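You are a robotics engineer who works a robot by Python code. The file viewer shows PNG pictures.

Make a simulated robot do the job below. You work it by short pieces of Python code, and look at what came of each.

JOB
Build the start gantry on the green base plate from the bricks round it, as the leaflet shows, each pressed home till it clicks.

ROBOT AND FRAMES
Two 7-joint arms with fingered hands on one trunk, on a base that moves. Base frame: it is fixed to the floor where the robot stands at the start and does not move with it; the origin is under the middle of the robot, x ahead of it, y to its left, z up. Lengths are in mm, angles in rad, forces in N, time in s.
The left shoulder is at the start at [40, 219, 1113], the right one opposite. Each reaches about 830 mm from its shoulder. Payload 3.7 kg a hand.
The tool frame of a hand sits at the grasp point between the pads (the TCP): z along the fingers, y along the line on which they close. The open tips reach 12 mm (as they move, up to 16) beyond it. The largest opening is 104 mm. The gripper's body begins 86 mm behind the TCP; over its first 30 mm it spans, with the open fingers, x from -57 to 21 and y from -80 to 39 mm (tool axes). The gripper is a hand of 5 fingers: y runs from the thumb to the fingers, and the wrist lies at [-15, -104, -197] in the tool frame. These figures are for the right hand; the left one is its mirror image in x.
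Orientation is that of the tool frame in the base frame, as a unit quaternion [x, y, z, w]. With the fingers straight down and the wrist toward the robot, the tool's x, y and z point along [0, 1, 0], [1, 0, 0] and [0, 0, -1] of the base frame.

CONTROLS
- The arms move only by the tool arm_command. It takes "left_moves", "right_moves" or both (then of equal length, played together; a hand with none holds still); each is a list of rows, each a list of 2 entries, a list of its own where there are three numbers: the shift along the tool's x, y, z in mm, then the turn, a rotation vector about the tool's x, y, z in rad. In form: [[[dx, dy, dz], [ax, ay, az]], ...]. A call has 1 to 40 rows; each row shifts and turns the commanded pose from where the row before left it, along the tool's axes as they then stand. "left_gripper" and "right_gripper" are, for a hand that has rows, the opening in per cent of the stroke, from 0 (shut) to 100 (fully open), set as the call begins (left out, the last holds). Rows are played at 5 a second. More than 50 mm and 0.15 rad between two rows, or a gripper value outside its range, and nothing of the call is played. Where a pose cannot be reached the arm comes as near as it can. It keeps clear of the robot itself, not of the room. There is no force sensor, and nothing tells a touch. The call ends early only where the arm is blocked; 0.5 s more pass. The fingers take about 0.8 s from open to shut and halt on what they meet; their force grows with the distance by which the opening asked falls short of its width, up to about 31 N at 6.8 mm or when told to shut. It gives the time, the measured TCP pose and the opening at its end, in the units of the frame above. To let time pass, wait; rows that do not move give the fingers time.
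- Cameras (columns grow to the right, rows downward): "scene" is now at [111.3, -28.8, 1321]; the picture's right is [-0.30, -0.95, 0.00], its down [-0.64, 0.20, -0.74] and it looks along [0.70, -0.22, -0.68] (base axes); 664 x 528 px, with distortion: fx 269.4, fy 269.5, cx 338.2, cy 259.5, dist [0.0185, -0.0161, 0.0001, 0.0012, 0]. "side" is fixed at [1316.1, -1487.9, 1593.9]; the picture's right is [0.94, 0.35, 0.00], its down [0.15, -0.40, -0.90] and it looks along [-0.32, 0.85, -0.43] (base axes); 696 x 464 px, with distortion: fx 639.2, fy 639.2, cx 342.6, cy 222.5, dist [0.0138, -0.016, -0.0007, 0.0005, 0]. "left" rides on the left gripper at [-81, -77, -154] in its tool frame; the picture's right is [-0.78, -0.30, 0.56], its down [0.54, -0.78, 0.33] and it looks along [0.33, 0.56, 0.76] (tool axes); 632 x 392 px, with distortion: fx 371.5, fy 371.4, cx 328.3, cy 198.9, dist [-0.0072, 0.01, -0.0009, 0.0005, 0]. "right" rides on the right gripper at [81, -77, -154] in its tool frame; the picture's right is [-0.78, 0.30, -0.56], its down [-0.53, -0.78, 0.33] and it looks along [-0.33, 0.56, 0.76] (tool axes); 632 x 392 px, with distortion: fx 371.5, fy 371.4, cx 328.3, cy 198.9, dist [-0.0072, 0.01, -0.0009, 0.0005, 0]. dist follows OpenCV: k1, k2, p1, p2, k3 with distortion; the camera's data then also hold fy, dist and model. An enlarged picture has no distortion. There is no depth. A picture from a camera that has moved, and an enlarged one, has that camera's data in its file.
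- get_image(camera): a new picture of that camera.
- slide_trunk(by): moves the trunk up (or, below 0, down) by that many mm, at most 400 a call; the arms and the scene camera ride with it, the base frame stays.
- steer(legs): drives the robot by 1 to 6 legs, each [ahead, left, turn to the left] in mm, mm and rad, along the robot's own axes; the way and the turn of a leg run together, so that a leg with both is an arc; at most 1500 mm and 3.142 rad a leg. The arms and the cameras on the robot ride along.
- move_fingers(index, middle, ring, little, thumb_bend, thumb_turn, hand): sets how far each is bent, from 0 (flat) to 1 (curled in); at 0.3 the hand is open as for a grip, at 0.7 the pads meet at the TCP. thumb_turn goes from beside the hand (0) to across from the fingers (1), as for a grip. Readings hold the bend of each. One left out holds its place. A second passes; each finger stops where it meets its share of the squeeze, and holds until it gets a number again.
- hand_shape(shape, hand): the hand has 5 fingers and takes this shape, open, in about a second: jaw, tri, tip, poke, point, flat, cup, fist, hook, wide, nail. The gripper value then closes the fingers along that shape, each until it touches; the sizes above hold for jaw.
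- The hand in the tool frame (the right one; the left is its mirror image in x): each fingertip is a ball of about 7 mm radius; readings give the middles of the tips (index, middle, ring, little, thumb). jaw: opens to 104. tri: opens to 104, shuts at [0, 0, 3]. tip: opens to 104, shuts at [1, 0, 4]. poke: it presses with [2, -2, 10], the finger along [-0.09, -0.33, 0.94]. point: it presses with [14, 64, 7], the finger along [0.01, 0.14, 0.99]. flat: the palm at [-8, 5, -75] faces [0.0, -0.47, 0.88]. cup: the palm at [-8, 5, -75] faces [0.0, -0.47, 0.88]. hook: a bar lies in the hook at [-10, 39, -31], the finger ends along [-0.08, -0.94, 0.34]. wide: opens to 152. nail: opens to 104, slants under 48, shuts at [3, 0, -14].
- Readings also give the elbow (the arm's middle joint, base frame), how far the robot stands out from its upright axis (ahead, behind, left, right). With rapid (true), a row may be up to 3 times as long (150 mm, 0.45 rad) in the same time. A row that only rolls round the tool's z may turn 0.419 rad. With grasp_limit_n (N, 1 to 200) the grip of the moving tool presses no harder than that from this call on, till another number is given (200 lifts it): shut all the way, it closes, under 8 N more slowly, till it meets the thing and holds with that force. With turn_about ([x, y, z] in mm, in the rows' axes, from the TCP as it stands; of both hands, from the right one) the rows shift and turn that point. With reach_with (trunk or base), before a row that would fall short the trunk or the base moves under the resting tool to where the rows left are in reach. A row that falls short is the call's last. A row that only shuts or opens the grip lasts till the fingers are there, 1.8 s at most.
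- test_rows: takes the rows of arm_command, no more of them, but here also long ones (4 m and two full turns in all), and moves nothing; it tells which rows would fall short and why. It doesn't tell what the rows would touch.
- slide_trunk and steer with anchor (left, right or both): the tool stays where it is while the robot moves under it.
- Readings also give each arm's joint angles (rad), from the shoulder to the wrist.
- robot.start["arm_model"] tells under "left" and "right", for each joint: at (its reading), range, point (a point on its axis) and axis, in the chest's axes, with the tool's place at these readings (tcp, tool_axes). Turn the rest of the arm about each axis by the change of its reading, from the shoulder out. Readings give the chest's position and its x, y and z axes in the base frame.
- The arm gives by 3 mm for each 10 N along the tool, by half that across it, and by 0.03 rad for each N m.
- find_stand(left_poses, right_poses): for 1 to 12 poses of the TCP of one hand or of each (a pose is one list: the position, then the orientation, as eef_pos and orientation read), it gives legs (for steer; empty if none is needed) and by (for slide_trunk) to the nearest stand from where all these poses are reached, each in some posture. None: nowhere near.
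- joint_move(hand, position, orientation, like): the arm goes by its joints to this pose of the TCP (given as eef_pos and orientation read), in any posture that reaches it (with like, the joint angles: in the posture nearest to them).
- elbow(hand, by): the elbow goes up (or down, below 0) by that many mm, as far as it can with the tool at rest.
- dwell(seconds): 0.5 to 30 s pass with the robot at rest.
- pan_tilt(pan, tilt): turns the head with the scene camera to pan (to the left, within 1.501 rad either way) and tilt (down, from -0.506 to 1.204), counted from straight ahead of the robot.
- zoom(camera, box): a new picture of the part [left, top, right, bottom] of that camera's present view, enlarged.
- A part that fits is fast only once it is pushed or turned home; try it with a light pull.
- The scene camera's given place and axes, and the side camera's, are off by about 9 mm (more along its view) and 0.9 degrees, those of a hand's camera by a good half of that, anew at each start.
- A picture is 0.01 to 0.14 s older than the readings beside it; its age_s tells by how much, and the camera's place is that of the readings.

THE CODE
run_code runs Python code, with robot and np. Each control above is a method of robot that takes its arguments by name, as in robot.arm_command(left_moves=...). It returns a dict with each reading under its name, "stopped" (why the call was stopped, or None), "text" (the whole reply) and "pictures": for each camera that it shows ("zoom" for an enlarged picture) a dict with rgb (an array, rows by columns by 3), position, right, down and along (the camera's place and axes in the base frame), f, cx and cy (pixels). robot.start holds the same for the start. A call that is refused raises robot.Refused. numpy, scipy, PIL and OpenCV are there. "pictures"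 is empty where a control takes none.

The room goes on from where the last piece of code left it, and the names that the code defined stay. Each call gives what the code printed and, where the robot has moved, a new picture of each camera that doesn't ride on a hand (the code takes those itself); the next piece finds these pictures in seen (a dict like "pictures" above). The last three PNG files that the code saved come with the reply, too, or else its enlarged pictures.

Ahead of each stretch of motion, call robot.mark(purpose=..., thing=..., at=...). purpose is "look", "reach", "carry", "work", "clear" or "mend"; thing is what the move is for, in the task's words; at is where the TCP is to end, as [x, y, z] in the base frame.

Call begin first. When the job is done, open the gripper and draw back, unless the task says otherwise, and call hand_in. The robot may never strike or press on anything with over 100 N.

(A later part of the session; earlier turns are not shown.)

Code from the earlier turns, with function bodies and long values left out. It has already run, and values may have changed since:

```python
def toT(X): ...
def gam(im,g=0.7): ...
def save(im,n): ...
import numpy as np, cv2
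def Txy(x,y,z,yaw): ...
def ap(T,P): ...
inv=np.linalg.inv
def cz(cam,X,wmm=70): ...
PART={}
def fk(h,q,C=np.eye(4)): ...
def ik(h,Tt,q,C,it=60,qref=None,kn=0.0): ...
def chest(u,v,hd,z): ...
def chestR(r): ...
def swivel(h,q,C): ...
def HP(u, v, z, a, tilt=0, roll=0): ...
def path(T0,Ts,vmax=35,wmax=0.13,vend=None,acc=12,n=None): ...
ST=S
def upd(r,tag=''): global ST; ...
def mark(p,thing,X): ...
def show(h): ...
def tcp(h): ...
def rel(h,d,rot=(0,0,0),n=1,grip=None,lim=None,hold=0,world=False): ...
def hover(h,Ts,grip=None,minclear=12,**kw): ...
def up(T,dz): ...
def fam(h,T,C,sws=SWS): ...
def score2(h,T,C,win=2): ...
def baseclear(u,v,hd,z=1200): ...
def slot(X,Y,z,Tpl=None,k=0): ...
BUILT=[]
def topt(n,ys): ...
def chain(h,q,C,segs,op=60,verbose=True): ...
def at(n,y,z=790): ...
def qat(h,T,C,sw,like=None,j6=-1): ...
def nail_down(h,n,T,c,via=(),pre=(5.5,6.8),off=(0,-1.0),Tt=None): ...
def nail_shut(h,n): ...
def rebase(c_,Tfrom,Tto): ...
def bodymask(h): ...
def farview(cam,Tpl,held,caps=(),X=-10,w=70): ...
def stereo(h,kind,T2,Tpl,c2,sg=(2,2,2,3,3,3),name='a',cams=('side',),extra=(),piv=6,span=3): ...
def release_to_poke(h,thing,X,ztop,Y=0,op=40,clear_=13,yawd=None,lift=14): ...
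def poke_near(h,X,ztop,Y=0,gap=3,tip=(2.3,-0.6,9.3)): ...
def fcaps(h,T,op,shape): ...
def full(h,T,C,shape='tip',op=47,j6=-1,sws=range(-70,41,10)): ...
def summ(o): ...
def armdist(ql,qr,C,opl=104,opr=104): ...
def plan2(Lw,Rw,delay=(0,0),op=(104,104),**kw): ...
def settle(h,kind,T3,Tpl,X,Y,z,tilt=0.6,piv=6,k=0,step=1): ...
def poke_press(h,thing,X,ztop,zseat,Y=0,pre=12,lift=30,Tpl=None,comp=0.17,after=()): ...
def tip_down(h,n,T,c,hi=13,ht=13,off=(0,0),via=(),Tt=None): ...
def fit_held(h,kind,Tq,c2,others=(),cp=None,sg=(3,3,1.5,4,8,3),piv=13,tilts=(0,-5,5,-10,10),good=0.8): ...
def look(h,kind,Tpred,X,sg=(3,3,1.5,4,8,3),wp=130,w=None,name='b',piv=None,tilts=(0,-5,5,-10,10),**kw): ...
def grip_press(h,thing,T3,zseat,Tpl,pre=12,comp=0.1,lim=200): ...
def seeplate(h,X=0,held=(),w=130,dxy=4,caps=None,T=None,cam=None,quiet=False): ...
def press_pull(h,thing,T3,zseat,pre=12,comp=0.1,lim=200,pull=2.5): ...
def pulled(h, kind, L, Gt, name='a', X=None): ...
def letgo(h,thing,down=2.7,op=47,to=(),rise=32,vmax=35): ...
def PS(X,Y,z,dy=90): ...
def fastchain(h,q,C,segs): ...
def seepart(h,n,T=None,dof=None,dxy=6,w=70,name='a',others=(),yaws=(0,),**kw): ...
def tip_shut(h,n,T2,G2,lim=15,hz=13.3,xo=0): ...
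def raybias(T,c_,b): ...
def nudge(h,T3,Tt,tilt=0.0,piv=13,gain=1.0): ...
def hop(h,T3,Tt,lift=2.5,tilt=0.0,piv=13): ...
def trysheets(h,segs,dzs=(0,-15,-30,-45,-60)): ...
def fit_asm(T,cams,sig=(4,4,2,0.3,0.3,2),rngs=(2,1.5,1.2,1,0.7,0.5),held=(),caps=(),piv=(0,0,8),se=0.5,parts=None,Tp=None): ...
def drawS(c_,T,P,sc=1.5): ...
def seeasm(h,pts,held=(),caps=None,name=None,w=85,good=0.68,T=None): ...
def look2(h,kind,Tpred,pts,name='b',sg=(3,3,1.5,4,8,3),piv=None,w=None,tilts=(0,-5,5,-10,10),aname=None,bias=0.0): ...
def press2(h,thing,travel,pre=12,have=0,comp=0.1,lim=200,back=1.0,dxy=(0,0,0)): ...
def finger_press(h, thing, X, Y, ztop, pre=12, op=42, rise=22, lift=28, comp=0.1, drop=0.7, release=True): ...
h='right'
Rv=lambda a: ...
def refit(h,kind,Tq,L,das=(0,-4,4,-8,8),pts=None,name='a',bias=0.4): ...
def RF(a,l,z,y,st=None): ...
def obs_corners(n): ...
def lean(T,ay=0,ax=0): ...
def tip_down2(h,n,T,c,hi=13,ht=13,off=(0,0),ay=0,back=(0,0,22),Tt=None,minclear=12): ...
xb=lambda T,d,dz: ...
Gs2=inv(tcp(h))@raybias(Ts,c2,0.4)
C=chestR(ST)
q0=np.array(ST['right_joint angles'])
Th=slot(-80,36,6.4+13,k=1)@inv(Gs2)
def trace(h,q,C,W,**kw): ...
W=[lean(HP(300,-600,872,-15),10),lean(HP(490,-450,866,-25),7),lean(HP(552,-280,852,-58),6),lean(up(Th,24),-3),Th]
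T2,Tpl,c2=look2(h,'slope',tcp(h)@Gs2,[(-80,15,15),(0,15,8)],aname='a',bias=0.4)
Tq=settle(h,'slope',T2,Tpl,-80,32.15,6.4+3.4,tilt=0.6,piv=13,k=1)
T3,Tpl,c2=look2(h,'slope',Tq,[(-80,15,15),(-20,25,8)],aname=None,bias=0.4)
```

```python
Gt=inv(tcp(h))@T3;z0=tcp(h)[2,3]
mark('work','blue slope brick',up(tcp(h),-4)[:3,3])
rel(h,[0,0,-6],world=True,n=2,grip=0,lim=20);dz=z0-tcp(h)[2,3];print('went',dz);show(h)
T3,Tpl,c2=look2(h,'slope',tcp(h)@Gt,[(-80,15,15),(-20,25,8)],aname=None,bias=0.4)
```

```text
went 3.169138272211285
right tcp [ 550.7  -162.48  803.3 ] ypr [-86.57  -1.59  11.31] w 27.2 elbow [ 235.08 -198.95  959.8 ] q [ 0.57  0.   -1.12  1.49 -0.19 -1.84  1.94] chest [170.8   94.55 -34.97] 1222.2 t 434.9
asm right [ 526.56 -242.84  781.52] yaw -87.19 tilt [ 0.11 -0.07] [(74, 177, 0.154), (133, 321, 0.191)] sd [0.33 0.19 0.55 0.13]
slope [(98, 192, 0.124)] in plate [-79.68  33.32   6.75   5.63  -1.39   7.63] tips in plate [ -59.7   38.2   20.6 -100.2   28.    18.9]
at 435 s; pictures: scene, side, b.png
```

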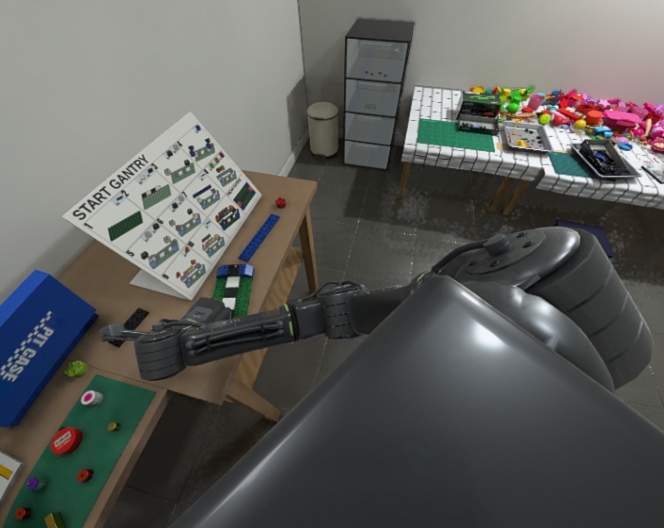

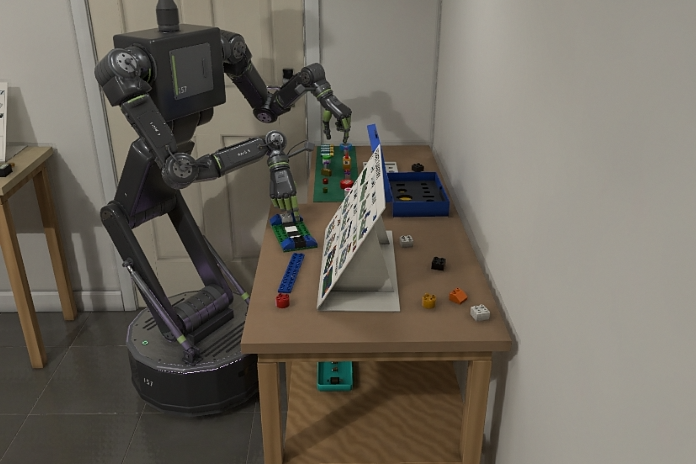

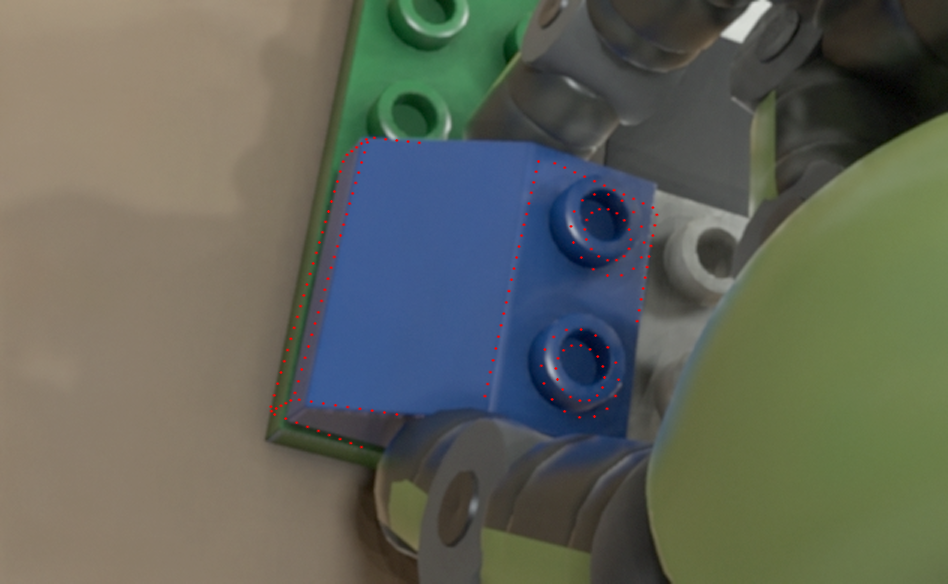

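```python
L4=Txy(-80,32,7.5,np.pi/2)
T3,Tpl,c2=refit(h,'slope',tcp(h)@Gt,L4,das=(8,10,12),pts=[(-80,15,15),(-20,25,8)])
print('corners',[toT(ap(Tpl,[x,y,0])).round(1) for x in(-96,96) for y in (-48,48)],np.array(ST['right_fingertips'])[[0,4]])
s_=cz('side',ap(Tpl,[0,0,10]),90);save(gam(s_['rgb'],0.6),'b')
```

```text
asm right [ 544.92 -248.45  779.52] yaw -74.98 tilt [ 0.01 -0.03] [(188, 246, 0.059), (413, 489, 0.058)] sd [0.18 0.1  0.33 0.05]
slope [(191, 198, 0.028)] in plate [-79.7   31.84   8.59   0.64  -3.08  -0.34] tips in plate [ -60.5   33.7   22.5 -102.2   32.3   20.7]
corners [array([ 473.7, -168.2,  779.5]), array([ 566.4, -143.3,  779.5]), array([ 523.4, -353.6,  779.6]), array([ 616.2, -328.7,  779.5])] [[  7.9  18.8   4.1]
 [ -1.5 -21.9   2.8]]
at 435 s; pictures: a.png, b.png
```

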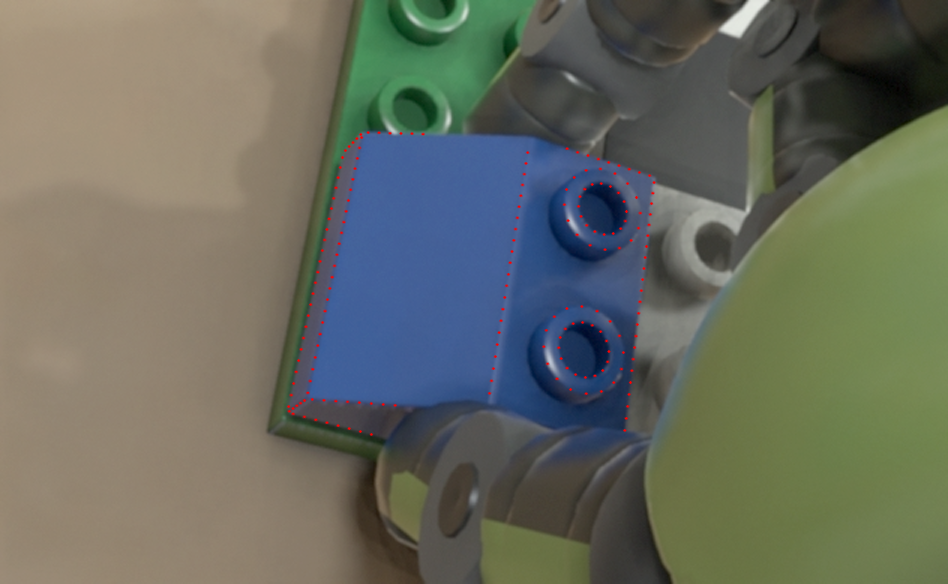

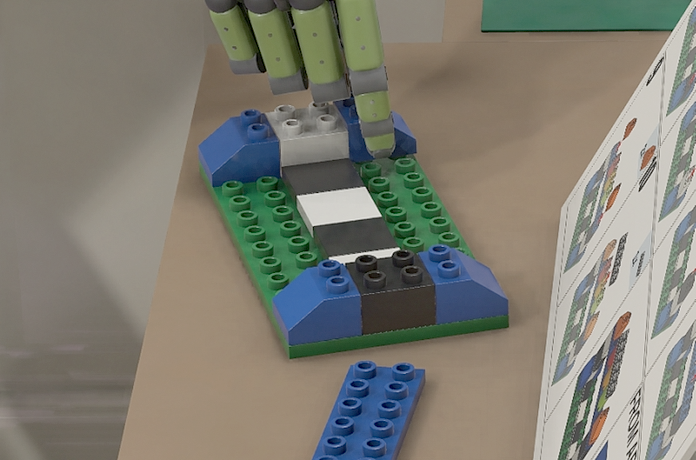

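```python
Gt=inv(tcp(h))@T3;mark('mend','green base plate',tcp(h)[:3,3])
rel(h,[0,0,3.6],world=True,n=2,hold=1);show(h);print(np.array(ST['right_fingertips'])[[0,4]])
T3,Tpl,c2=refit(h,'slope',tcp(h)@Gt,Txy(-80,32,8.6,np.pi/2),das=(-4,0,-8,-11),pts=[(-80,15,15),(-20,25,8)])
```

```text
right tcp [ 552.07 -163.6   802.5 ] ypr [-86.15  -1.91  10.99] w 24.3 elbow [ 235.08 -198.95  959.8 ] q [ 0.57  0.   -1.12  1.49 -0.19 -1.84  1.94] chest [171.22  94.26 -34.97] 1222.2 t 436.2
[[  3.3  18.3   3.9]
 [  9.5 -22.3   2.9]]
asm right [ 525.73 -241.07  779.17] yaw -89.42 tilt [-0.2   0.01] [(114, 184, 0.088), (290, 367, 0.085)] sd [0.29 0.11 0.48 0.06]
slope [(172, 183, 0.028)] in plate [-79.33  31.81   8.19   1.65  -1.71   0.35] tips in plate [ -61.3   31.4   21.6 -102.2   35.    22.5]
at 437 s; pictures: scene, side, a.png
```

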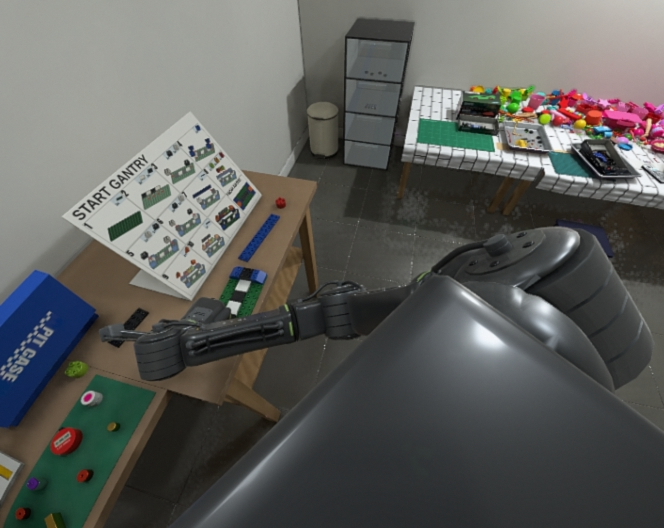

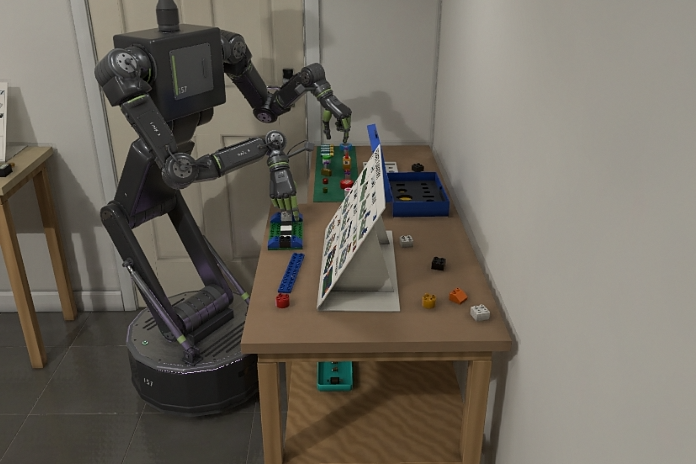

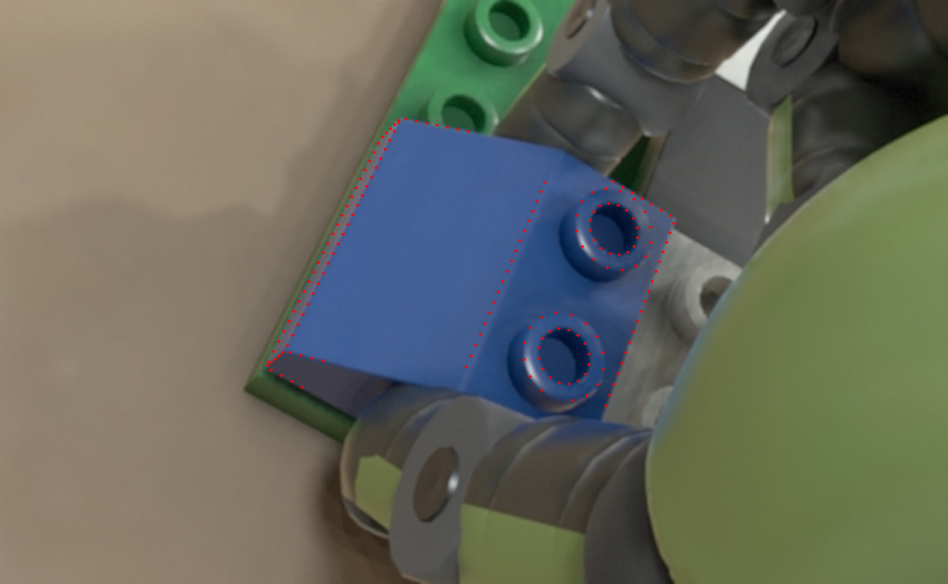

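```python
mark('clear','blue slope brick',tcp(h)[:3,3]);upd(robot.arm_command(right_moves=[[[0,0,0],[0,0,0]]],right_gripper=42),'go');show(h);print(np.array(ST['right_fingertips'])[[0,4]])
T3,Tpl,c2=refit(h,'slope',T3,Txy(-80,32,8.2,np.pi/2),das=(0,4,-4,8),pts=[(-80,15,15),(-20,25,8)])
```

```text
right tcp [ 552.07 -163.6   802.6 ] ypr [-86.25  -1.79  11.02] w 42.3 elbow [ 235.08 -198.95  959.8 ] q [ 0.57  0.   -1.12  1.49 -0.19 -1.84  1.94] chest [171.22  94.26 -34.97] 1222.2 t 438.5
[[ -0.1  29.1   4.1]
 [  0.5 -29.4   3. ]]
asm right [ 529.03 -242.23  778.91] yaw -87.81 tilt [-0.11  0.17] [(171, 231, 0.086), (352, 410, 0.075)] sd [0.21 0.09 0.39 0.05]
slope [(230, 241, 0.038)] in plate [-79.65  31.84   8.58   1.46  -1.36   0.31] tips in plate [ -50.4   26.7   20.8 -108.9   25.4   20.2]
at 439 s; pictures: scene, side, a.png
```

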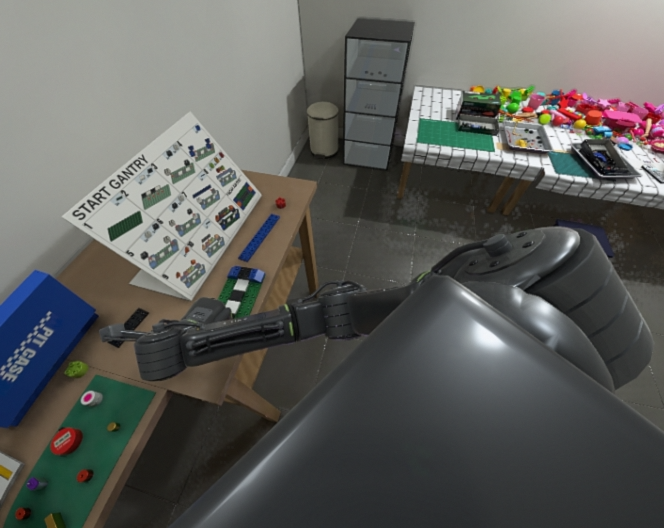

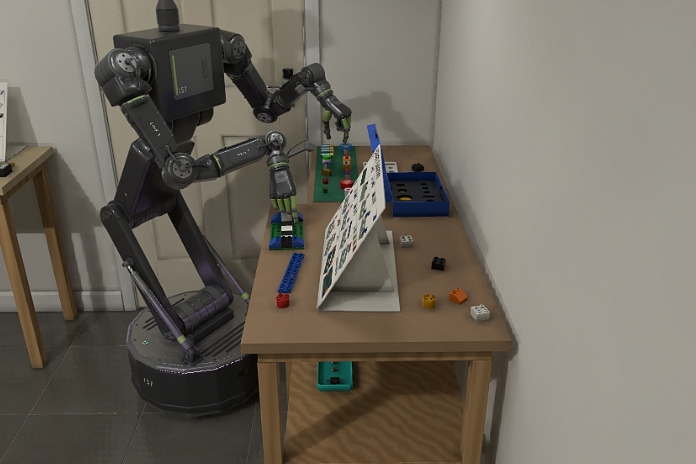

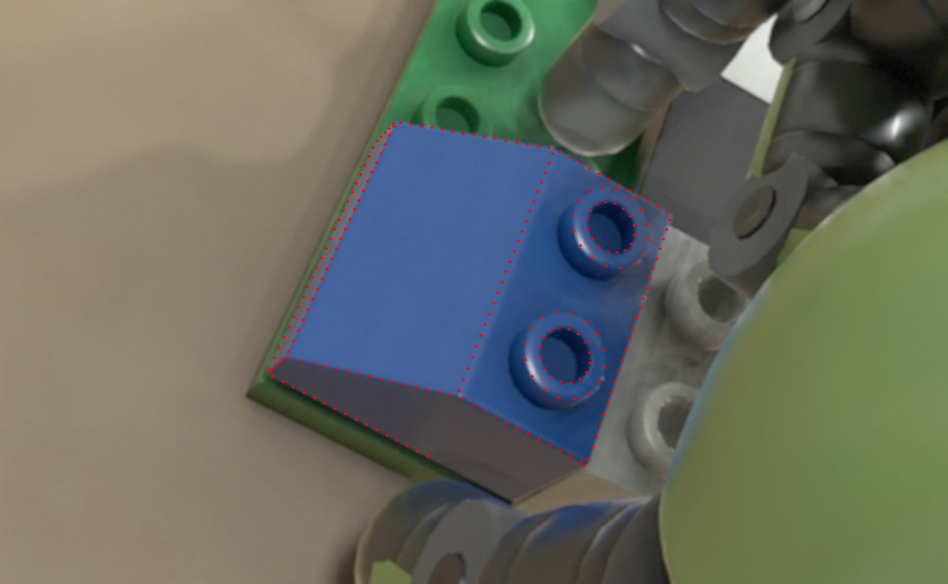

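```python
finger_press(h,'blue slope brick',-80,32.4,25.6,pre=13,release=False,lift=22,drop=0.0,rise=25)
T3,Tpl,c2=refit(h,'slope',slot(-80,32,6.6,k=1),Txy(-80,32,6.4,np.pi/2),das=(0,4,-4,8),pts=[(-70,15,15),(-10,25,8)])
cA=cz(h,ap(Tpl,[-90,40,7]),35);save(gam(cA['rgb'],0.6),'b')
```

```text
16 0.02
right tcp [ 556.61 -133.6   835.6 ] ypr [-86.21  -0.09  -0.14] w 43.4 elbow [ 304.68 -217.95 1032.1 ] q [ 0.92 -0.07 -1.4   1.36  0.35 -2.    2.12] chest [172.25  93.61 -34.97] 1221.9 t 442.6
asm right [ 529.35 -243.5   781.03] yaw -87.77 tilt [-0.   -0.16] [(360, 493, 0.073), (538, 606, 0.056)] sd [0.14 0.09 0.22 0.04]
slope [(193, 217, 0.033)] in plate [-79.87  31.95   6.27   0.35   0.05  -0.08] tips in plate [ -81.    32.5   53.5 -138.1   31.1   54.3]
at 443 s; pictures: scene, side, a.png, b.png
```

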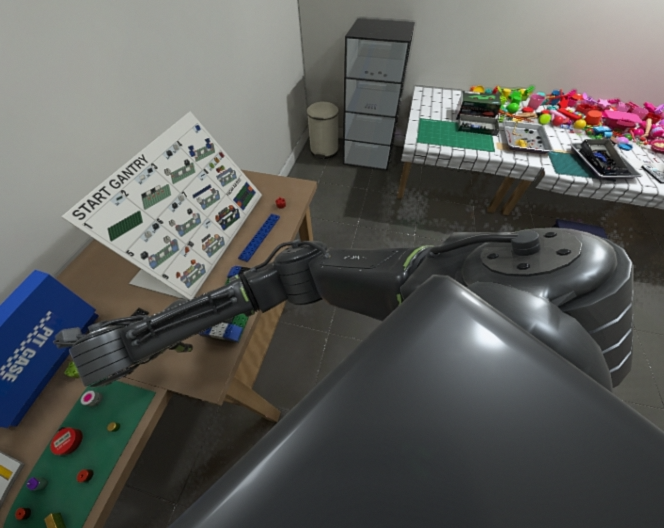

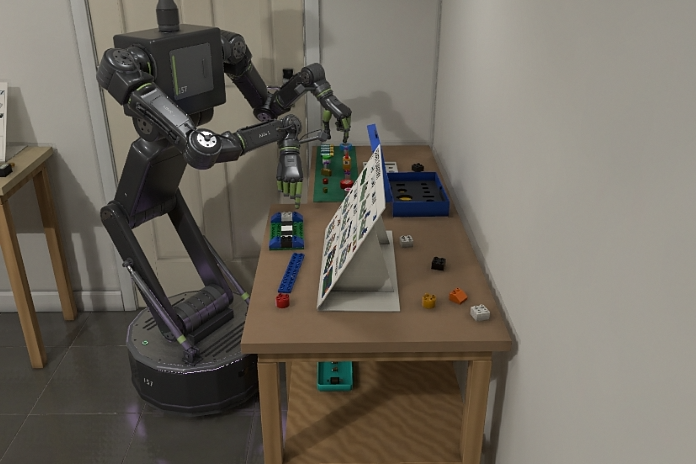

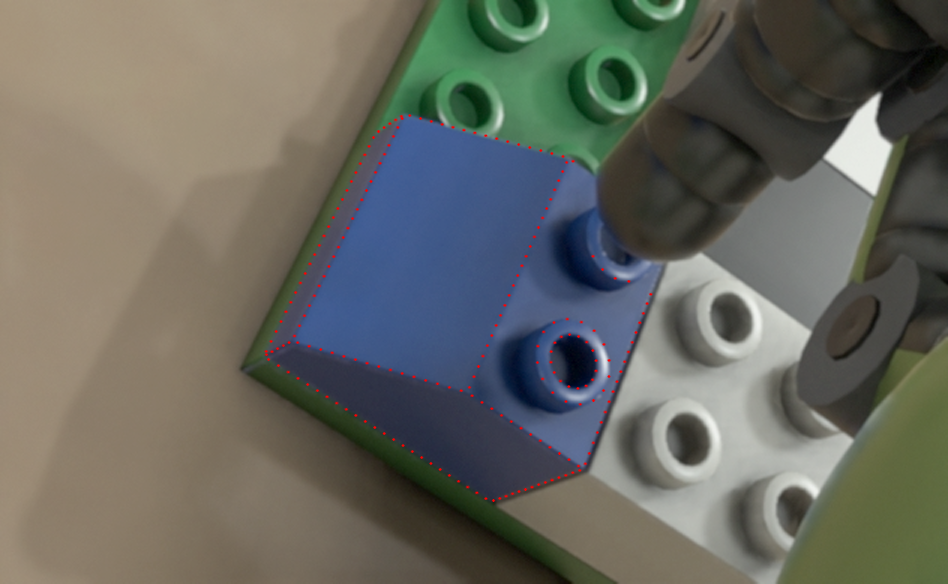

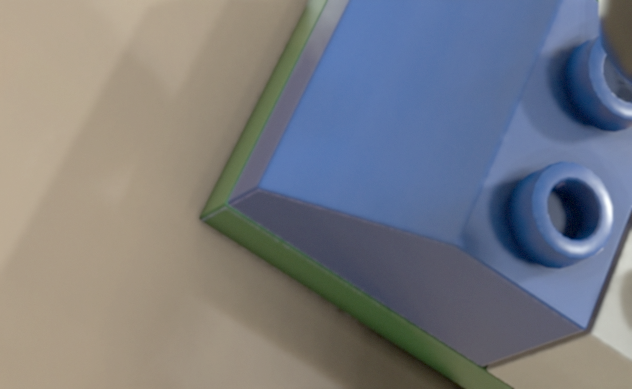

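```python
BUILT.append(('S4',Txy(-80,32,6.4,np.pi/2)))
C=chestR(ST);ql=np.array(ST['left_joint angles']);qr=np.array(ST['right_joint angles'])
Tk3=at('K3',0,797)
print([(x[0],round(float(x[2]),2),x[3]) for x in full('left',Tk3,C)],fam('left',Tk3,C)['d'])
for ay,ax in ((0,0),(0,-6),(0,-10)):
    T=lean(Tk3,ay,ax);print(ax,fam('left',T,C)['d'],toT(ap(T,[15,-104,-197])))
for z in (1222,1170,1120):
    Cx=chest(172,94,np.radians(-35),z);print(z,fam('left',Tk3,Cx)['d'],baseclear(172,94,-35,z))
p=toT(ap(PART['G'][1],[-80,0,0]));Tpk=HP(p[0],p[1],780+25.6+17,2.2)
print([(x[0],round(float(x[2]),2),x[1].round(2).tolist()) for x in full('left',Tpk,C)][::2])
s=cz('side',PART['K3'][1][:3,3],200);save(gam(s['rgb'],0.7),'a')
```

```text
[(-70, 0.6, (43, 'gauge', 'palm')), (-60, 0.6, (43, 'gauge', 'palm')), (-50, 0.6, (43, 'gauge', 'palm')), (-40, 0.6, (43, 'gauge', 'palm')), (-30, 0.6, (43, 'gauge', 'palm')), (-20, 0.6, (43, 'gauge', 'palm')), (-10, 0.6, (43, 'gauge', 'palm')), (0, 0.6, (43, 'gauge', 'palm')), (10, 0.6, (43, 'gauge', 'palm')), (20, 0.6, (43, 'gauge', 'palm')), (30, 0.6, (43, 'gauge', 'palm')), (40, 0.42, (43, 'gauge', 'palm'))] 592.0996010851886
0 592.0996010851886 [875.22 223.63 994.  ]
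-6 580.9678606362506 [857.31 214.68 982.05]
-10 575.0194432340662 [846.03 209.05 972.95]
1222 592.4928906505379 100
1170 574.4678980127004 100
1120 561.1487538083712 100
[(-70, 0.13, [0.45, -0.08, -0.93, 1.56, -0.35, -1.87, 1.43]), (-20, 0.17, [1.01, 0.1, -1.59, 1.56, 0.46, -1.84, 2.09]), (0, 0.31, [1.24, 0.06, -1.87, 1.56, 0.74, -1.7, 2.3]), (20, 0.36, [1.45, -0.04, -2.13, 1.56, 0.98, -1.5, 2.47]), (40, 0.2, [1.64, -0.19, -2.37, 1.56, 1.2, -1.28, 2.58])]
at 443 s; pictures: a.png
```

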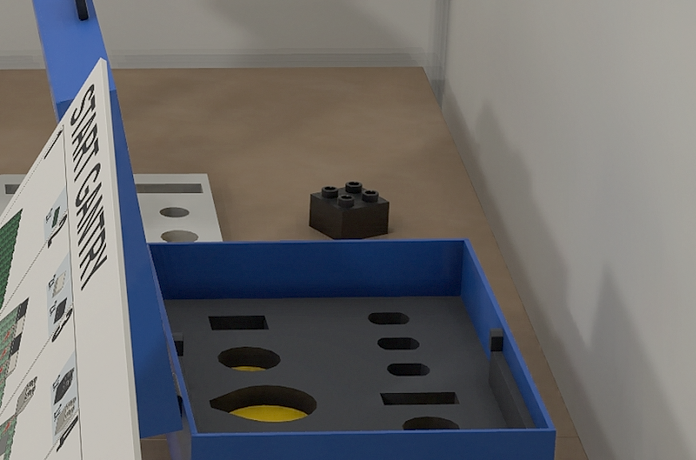

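```python
Tpk=HP(p[0],p[1],780+25.6+17,-87.8)
print([(x[0],round(float(x[2]),2),x[1].round(2).tolist()) for x in full('left',Tpk,C)][::2])
Hv=up(Tk3,42);Hv[:3,3]-=Hv[:3,1]*8
Lw=[HP(780,250,925,-5),HP(890,265,880,18),Hv]
Rw=[HP(535,-200,880,-70),HP(450,-370,905,-35),HP(330,-470,915,-25)]
mv,Qs=plan2(Lw,Rw,op=(47,44),vmax=40,wmax=0.13)
qn=Qs['left'][-1]
chain('left',qn,C,[('dn',[Tk3]),('up',[up(Tk3,40)]),('back',[HP(890,265,885,18),HP(760,230,915,-15),HP(620,30,905,-60),up(Tpk,40),up(Tpk,13)])],op=47)
```

```text
[(-70, 0.54, [0.35, 0.14, -0.6, 1.74, 0.49, -1.32, -0.25]), (-50, 0.73, [0.53, 0.33, -0.88, 1.74, 0.62, -1.17, -0.0]), (-30, 0.78, [0.77, 0.46, -1.21, 1.74, 0.72, -1.0, 0.24]), (-10, 0.78, [1.05, 0.5, -1.58, 1.74, 0.78, -0.81, 0.5]), (10, 0.62, [1.33, 0.45, -1.95, 1.74, 0.76, -0.62, 0.8]), (30, 0.29, [1.57, 0.32, -2.28, 1.74, 0.6, -0.44, 1.23])]
left 14 {'q': array([ 0.71,  0.55,  0.05,  0.86, -0.06, -1.17,  0.76]), 'err': np.float64(0.1), 'margin': np.float64(0.25), 'sw': -68, 'worst': [(17, 'gauge', 'fing', 10), (47, 'wallL', 'elb', 1), (48, 'wall', 'fing', 11)]}
right 14 {'q': array([ 1.08,  1.42, -1.41,  1.93,  1.06, -0.71,  0.54]), 'err': np.float64(2.6), 'margin': np.float64(0.02), 'sw': 8, 'worst': [(87, 'legFL', 'fing', 0), (98, 'leaf', 'fing', 0), (118, 'clutter', 'fing', 0)]}
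arms apart 121
dn       3 [ 0.77  0.53  0.03  0.63 -0.09 -0.99  0.79] err 0.0 mg 0.6 sw -68 [(22, 'gauge', 'fing', 0), (40, 'wall', 'fing', 2)]
up       3 [ 0.74  0.55  0.04  0.79 -0.06 -1.13  0.75] err 0.0 mg 0.65 sw -68 [(25, 'gauge', 'fing', 0), (40, 'wall', 'fing', 0)]
back     23 [ 0.41  0.19 -0.67  1.76  0.53 -1.31 -0.16] err 0.1 mg 0.27 sw -64 [(21, 'gauge', 'fing', 1), (44, 'lid', 'fing', 10)]
at 443 s; pictures: none, as the robot has not moved
```

```python
Rw=[HP(548,-250,848,-62),HP(480,-430,872,-35),HP(310,-560,885,-25),RF(360,-550,885,5)]
mv,Qs=plan2(Lw,Rw,op=(47,44),vmax=42,wmax=0.13)
```

```text
left 20 {'q': array([ 0.71,  0.55,  0.05,  0.86, -0.06, -1.17,  0.76]), 'err': np.float64(0.1), 'margin': np.float64(0.25), 'sw': -68, 'worst': [(17, 'gauge', 'fing', 10), (47, 'wallL', 'elb', 1), (48, 'wall', 'fing', 11)]}
right 20 {'q': array([ 0.98,  1.73, -1.56,  1.66,  1.9 , -0.37, -0.39]), 'err': np.float64(0.1), 'margin': np.float64(0.03), 'sw': 28, 'worst': [(74, 'leaf', 'fing', 2), (82, 'legFL', 'fing', 0), (116, 'clutter', 'fing', 0)]}
arms apart 121
at 443 s; pictures: none, as the robot has not moved
```

```python
print(swivel('right',qr,C))
for Rw in ([HP(548,-250,848,-62),HP(480,-430,872,-35),HP(310,-560,885,-25),RF(360,-550,885,5)],
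           [HP(548,-250,845,-62),HP(520,-450,865,-35),HP(330,-610,875,-25),RF(380,-600,875,10)],
           [HP(548,-250,845,-62),HP(520,-450,865,-35),HP(340,-600,875,-20),RF(420,-560,875,10)]):
    trysheets('right',[('out',Rw)],dzs=(0,-40,-70));chain('right',qr,C,[('out',Rw)],op=44)
Tw2=at('W2',0,797)
for st in [(215,-560,40),(190,-660,35),(198,-540,24),(190,-600,30),(200,-600,38),(180,-700,45),(190,-560,30)]:
    Cx=chest(st[0],st[1],np.radians(st[2]),1222);F=fam('right',Tw2,Cx)
    Tp2=HP(532,-323,823,2);Tp3=HP(532,-323,823,92)
    print(st,baseclear(*st,1222),F and round(F['d']),summ(full('right',Tw2,Cx)),[round(float(score2('right',T,Cx)[0]),2) for T in(Tp2,Tp3)])
```

```text
-33.18999104883146
0 sw -34 [('out', 'J6', 0.03, 'j6', 0.37, 'sw', 28)]
-40 sw -52 [('out', 'fail')]
-70 sw -78 [('out', 'J6', 0.06, 'j6', 0.79, 'sw', -9)]
out      20 [ 0.98  1.73 -1.56  1.66  1.9  -0.37 -0.39] err 0.1 mg 0.03 sw 28 [(74, 'leaf', 'fing', 2), (82, 'legFL', 'fing', 0)]
0 sw -34 [('out', 'J6', 0.03, 'j6', 0.52, 'sw', 28)]
-40 sw -52 [('out', 'fail')]
-70 sw -78 [('out', 'J6', 0.06, 'j6', 0.89, 'sw', -9)]
out      22 [ 0.78  1.61 -1.35  1.34  2.36 -0.52 -0.95] err 0.1 mg 0.03 sw 28 [(76, 'leaf', 'fing', 3), (81, 'legFL', 'fing', 0)]
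0 sw -34 [('out', 'J6', 0.03, 'j6', 0.51, 'sw', 22)]
-40 sw -52 [('out', 'fail')]
-70 sw -78 [('out', 'J6', 0.06, 'j6', 0.86, 'sw', -10)]
out      21 [ 0.86  1.53 -1.34  1.4   2.04 -0.51 -0.62] err 0.1 mg 0.03 sw 22 [(76, 'leaf', 'fing', 3), (81, 'legFL', 'fing', 0)]
(215, -560, 40) 36 554 (20, 'wall', 'palm') sw (-70, 40) f(9, 'wall') [0.95, 1.07]
(190, -660, 35) 34 597 (20, 'wall', 'palm') sw (-70, 40) f(9, 'wall') [0.87, 1.66]
(198, -540, 24) 63 None - [0.94, 1.71]
(190, -600, 30) 44 605 (20, 'wall', 'palm') sw (-70, 40) f(9, 'wall') [0.92, 1.64]
(200, -600, 38) 44 573 (20, 'wall', 'palm') sw (-70, 40) f(9, 'wall') [1.06, 1.25]
(180, -700, 45) 41 586 (20, 'wall', 'palm') sw (-70, 40) f(9, 'wall') [1.11, 1.6]
(190, -560, 30) 64 602 (20, 'wall', 'palm') sw (-70, 40) f(9, 'wall') [1.06, 1.59]
at 443 s; pictures: none, as the robot has not moved
```

```python
Rw=[HP(548,-250,845,-62),HP(505,-440,868,-35)]
mv,Qs=plan2(Lw,Rw,op=(47,44),vmax=42,wmax=0.13)
mark('reach','black brick',Tk3[:3,3])
upd(robot.arm_command(**mv,left_gripper=45),'go');show('left');show('right')
h='left';T,c,G=seepart(h,'K3',name='a',dxy=8,yaws=(0,-4,4))
```

```text
left 12 {'q': array([ 0.71,  0.55,  0.05,  0.86, -0.06, -1.17,  0.76]), 'err': np.float64(0.1), 'margin': np.float64(0.25), 'sw': -68, 'worst': [(17, 'gauge', 'fing', 10), (47, 'wallL', 'elb', 1), (48, 'wall', 'fing', 11)]}
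right 12 {'q': array([ 1.12,  0.82, -1.42,  1.54,  0.75, -0.94,  0.94]), 'err': np.float64(0.1), 'margin': np.float64(0.03), 'sw': -4, 'worst': [(75, 'leaf', 'fing', 3), (81, 'legFL', 'fing', 0), (115, 'clutter', 'fing', 0)]}
arms apart 121
left tcp [964.66 251.93 837.4 ] ypr [26.48  0.    0.  ] w 46.3 elbow [ 573.69  281.19 1027.8 ] q [ 0.69  0.55  0.07  0.9  -0.06 -1.18  0.76] chest [171.76  92.19 -34.98] 1221.2 t 446.2
right tcp [ 505.37 -441.23  867.1 ] ypr [-35.1   -0.23   0.11] w 43.4 elbow [ 120.03 -410.98 1131.4 ] q [ 1.15  0.83 -1.45  1.56  0.75 -0.93  0.97] chest [171.76  92.19 -34.98] 1221.2 t 446.2
K3 left [978.51 254.22 781.11] yaw 26.63 [(308, 314, 0.037)] tips in part [ 18.9    2.94  52.61 -43.4    3.39  53.74]
at 446 s; pictures: scene, side, a.png
```

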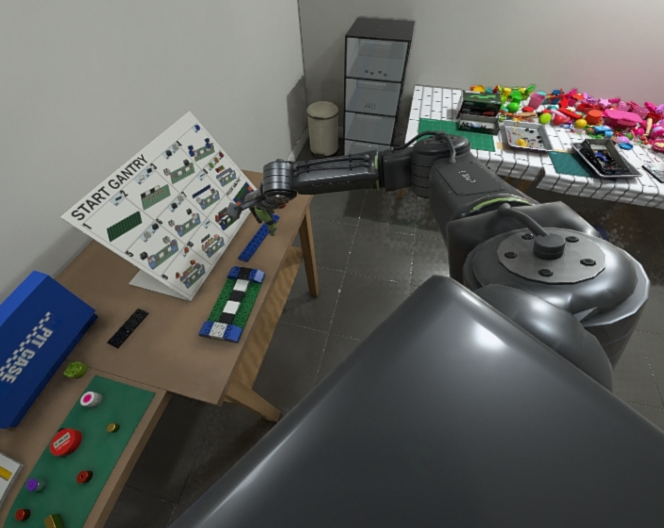

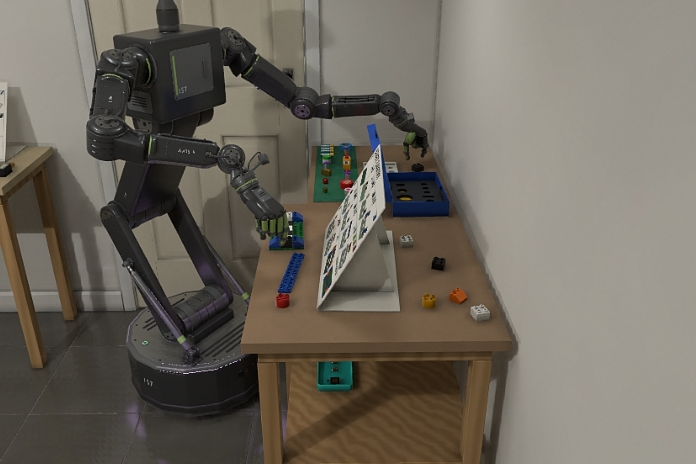

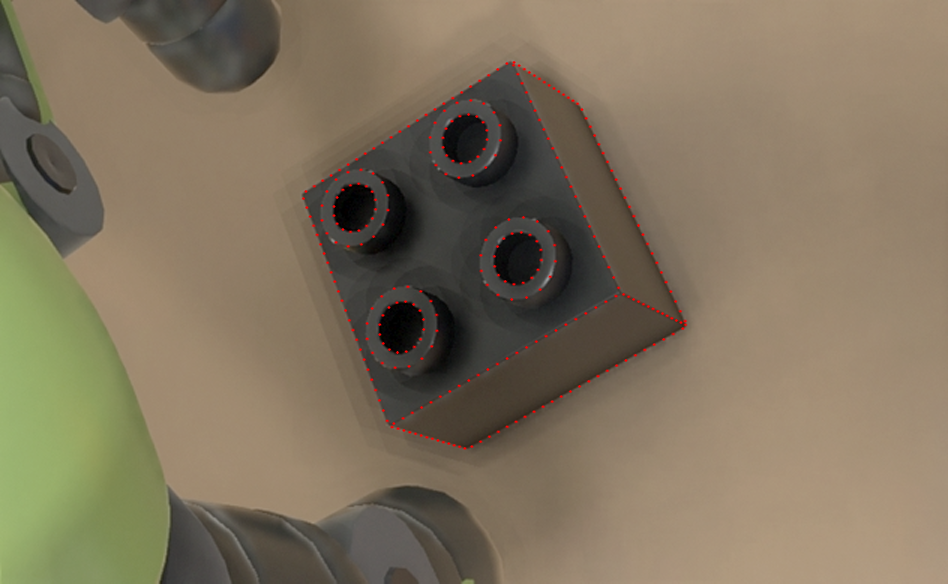

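```python
r=robot.get_image(camera='left');save(gam(r['pictures']['left']['rgb'],0.8),'b')
T2,c2,G2=tip_down2(h,'K3',T,c,hi=11.5,ht=11.5,minclear=10)
```

```text
5 {'q': array([ 0.78,  0.52,  0.02,  0.6 , -0.12, -0.96,  0.81]), 'err': np.float64(0.0), 'margin': np.float64(0.57), 'sw': -68, 'worst': [(24, 'gauge', 'fing', 0), (37, 'wall', 'fing', 2), (66, 'lid', 'wr', 4)]}
left tcp [978.81 255.61 800.7 ] ypr [26.48 -1.37  0.26] w 46.3 elbow [ 581.75  265.84 1036.1 ] q [ 0.75  0.53  0.04  0.67 -0.11 -0.99  0.8 ] chest [171.81  92.06 -34.97] 1221.2 t 447.8
K3 left [977.71 254.15 780.75] yaw 26.72 [(289, 297, 0.044)] tips in part [ 31.72   0.24  15.39 -30.59   0.75  15.  ]
at 448 s; pictures: scene, side, b.png, a.png
```

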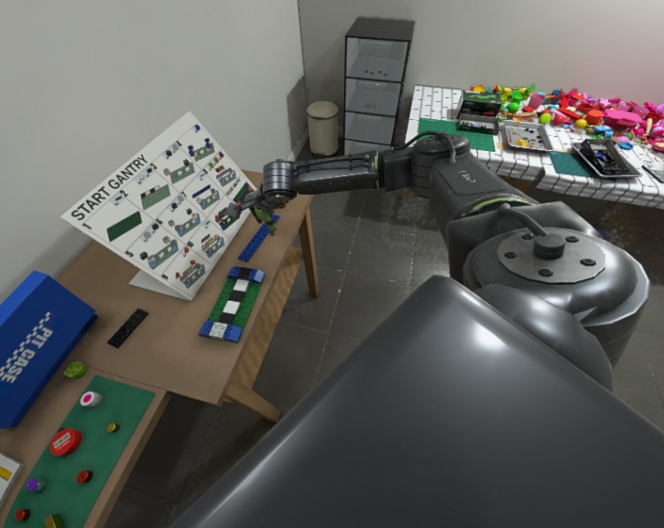

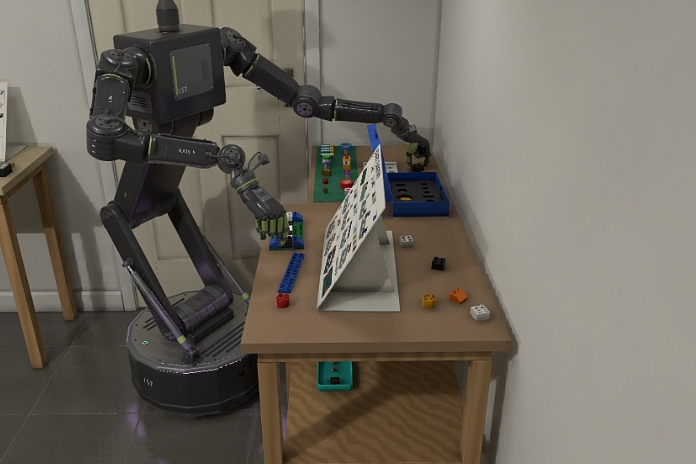

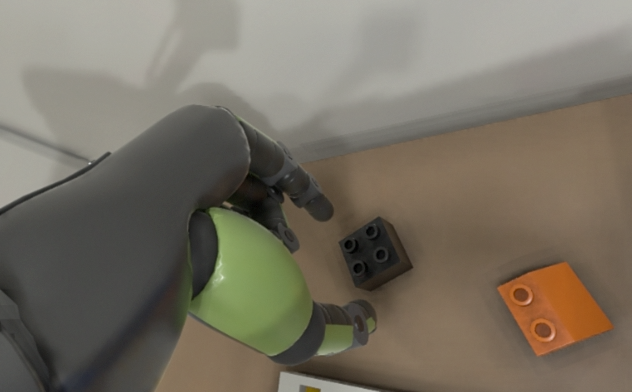

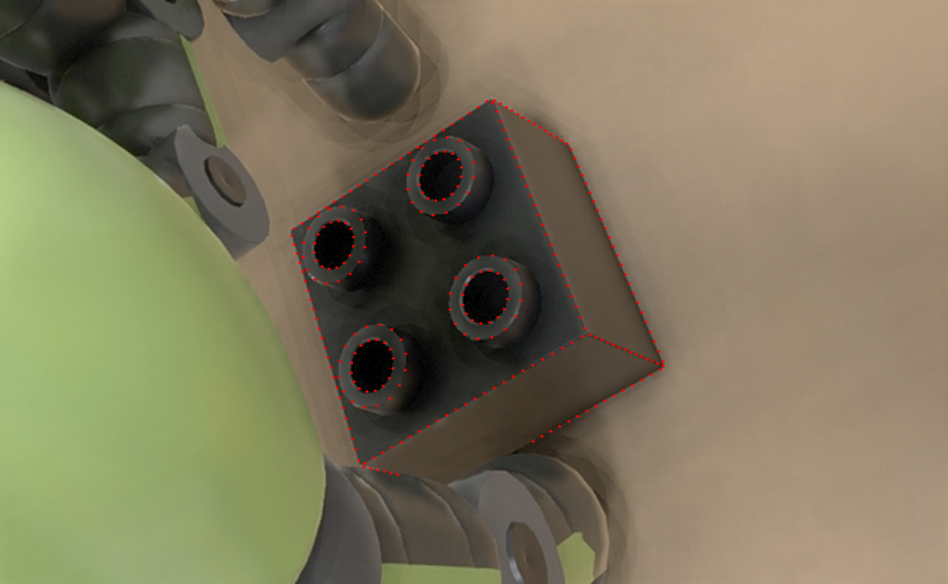

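```python
To,co,Go=seepart(h,'O2',name='b',dxy=8,yaws=(0,-4,4));PART['O2'][1]=To
T3,c3,Gp=tip_shut(h,'K3',T2,G2,lim=15,hz=12.0,xo=0)
Gs=inv(tcp(h))@T3;print(np.array(ST['left_fingertips'])[[0,4]])
```

```text
O2 left [948.7  163.28 781.59] yaw -64.38 [(192, 234, 0.037)] tips in part [-70.22  97.17  14.55 -69.55  34.86  14.16]
corr [-0.56 -0.49 -3.2 ] w 25.0
K3 left [977.36 253.77 781.41] yaw 26.83 [(243, 252, 0.047)] tips in part [ 19.84  -1.6   12.17 -20.87  -1.1   12.01]
[[  0.1  16.8   3.7]
 [  0.3 -23.9   2.9]]
at 449 s; pictures: scene, side, b.png, a.png
```

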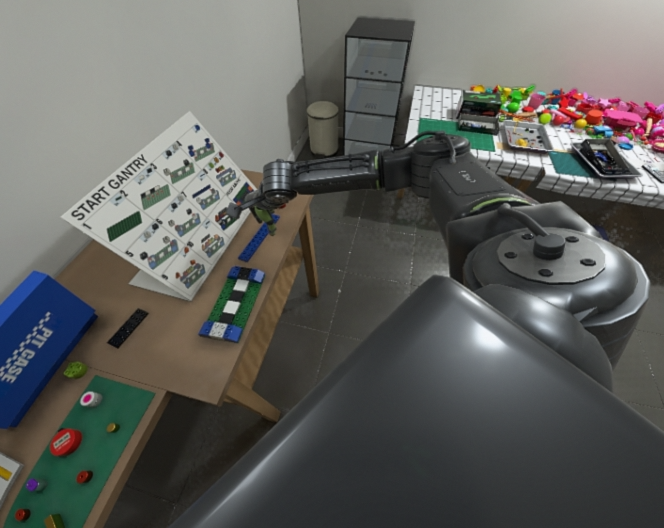

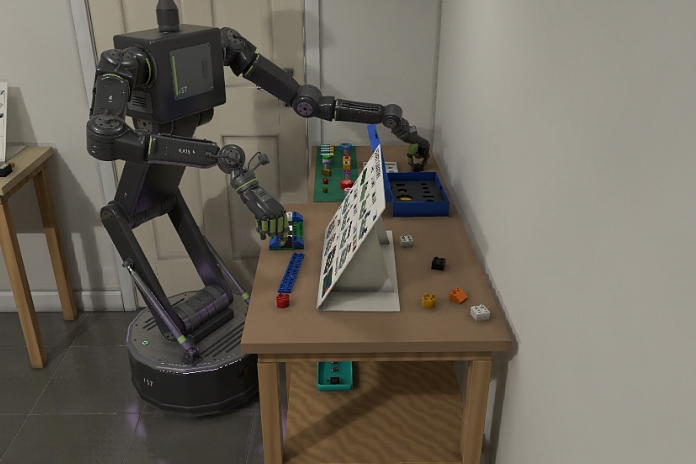

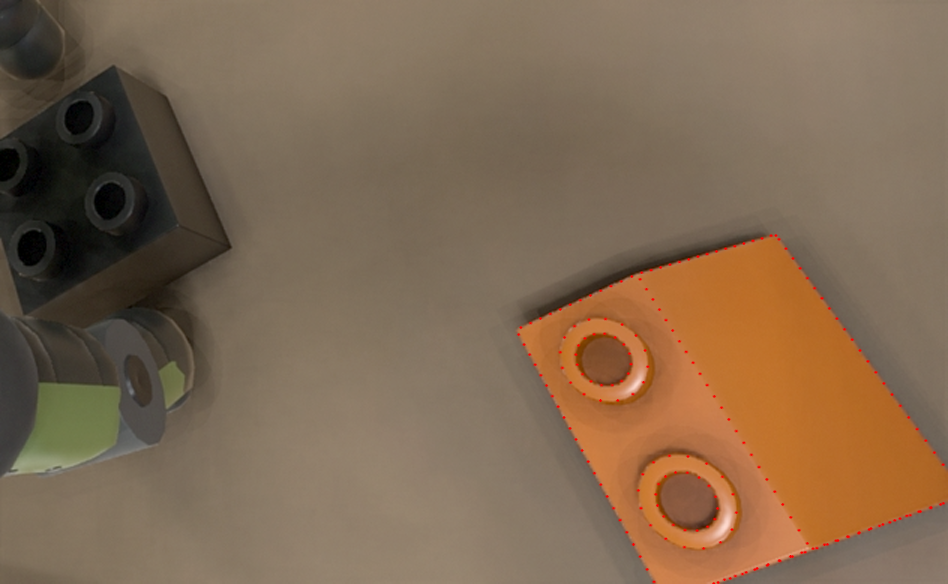

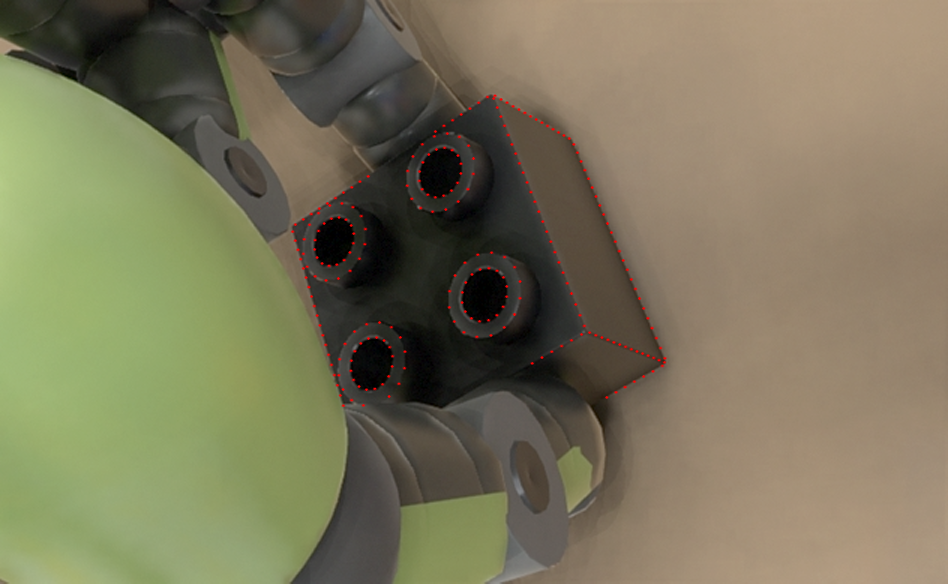

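```python
Th=slot(-80,0,25.6+13,k=0)@inv(Gs);T0=tcp(h)
mark('carry','black brick',up(Th,-13)[:3,3])
W=[up(T0,25),HP(945,262,860,24),HP(880,265,892,15),HP(760,235,915,-15),HP(615,30,900,-60),HP(535,-140,865,-85),Th]
hover(h,W,vmax=42,acc=9,minclear=15)
print('arms',armdist(np.array(ST['left_joint angles']),np.array(ST['right_joint angles']),chestR(ST),35,44))
T2,Tpl,c2=look2(h,'brick',tcp(h)@Gs,[(-80,-20,22),(-10,-20,8)],aname='a',bias=-0.3)
```

```text
sim 24 {'q': array([ 0.39,  0.19, -0.65,  1.77,  0.53, -1.3 , -0.19]), 'err': np.float64(0.0), 'margin': np.float64(0.25), 'sw': -66, 'worst': [(19, 'gauge', 'fing', 2), (35, 'wall', 'fing', 0), (41, 'clutter', 'fing', 15)]}
left tcp [ 523.51 -166.18  834.1 ] ypr [-88.07  -1.22   0.2 ] w 23.2 elbow [471.26 220.49 941.  ] q [ 0.41  0.23 -0.7   1.78  0.55 -1.27 -0.14] chest [170.78  90.65 -34.97] 1222.1 t 455.0
arms 147
asm left [ 528.68 -242.41  780.77] yaw -87.75 tilt [-0.04  0.08] [(539, 654, 0.055), (759, 887, 0.057)] sd [0.08 0.05 0.18 0.03]
brick [(225, 247, 0.042)] in plate [-77.88  -0.39  37.84  -0.13  -0.5   -0.35] tips in plate [-58.8  -2.   50.2 -98.3  -1.9  50. ]
at 455 s; pictures: scene, side, a.png, b.png
```

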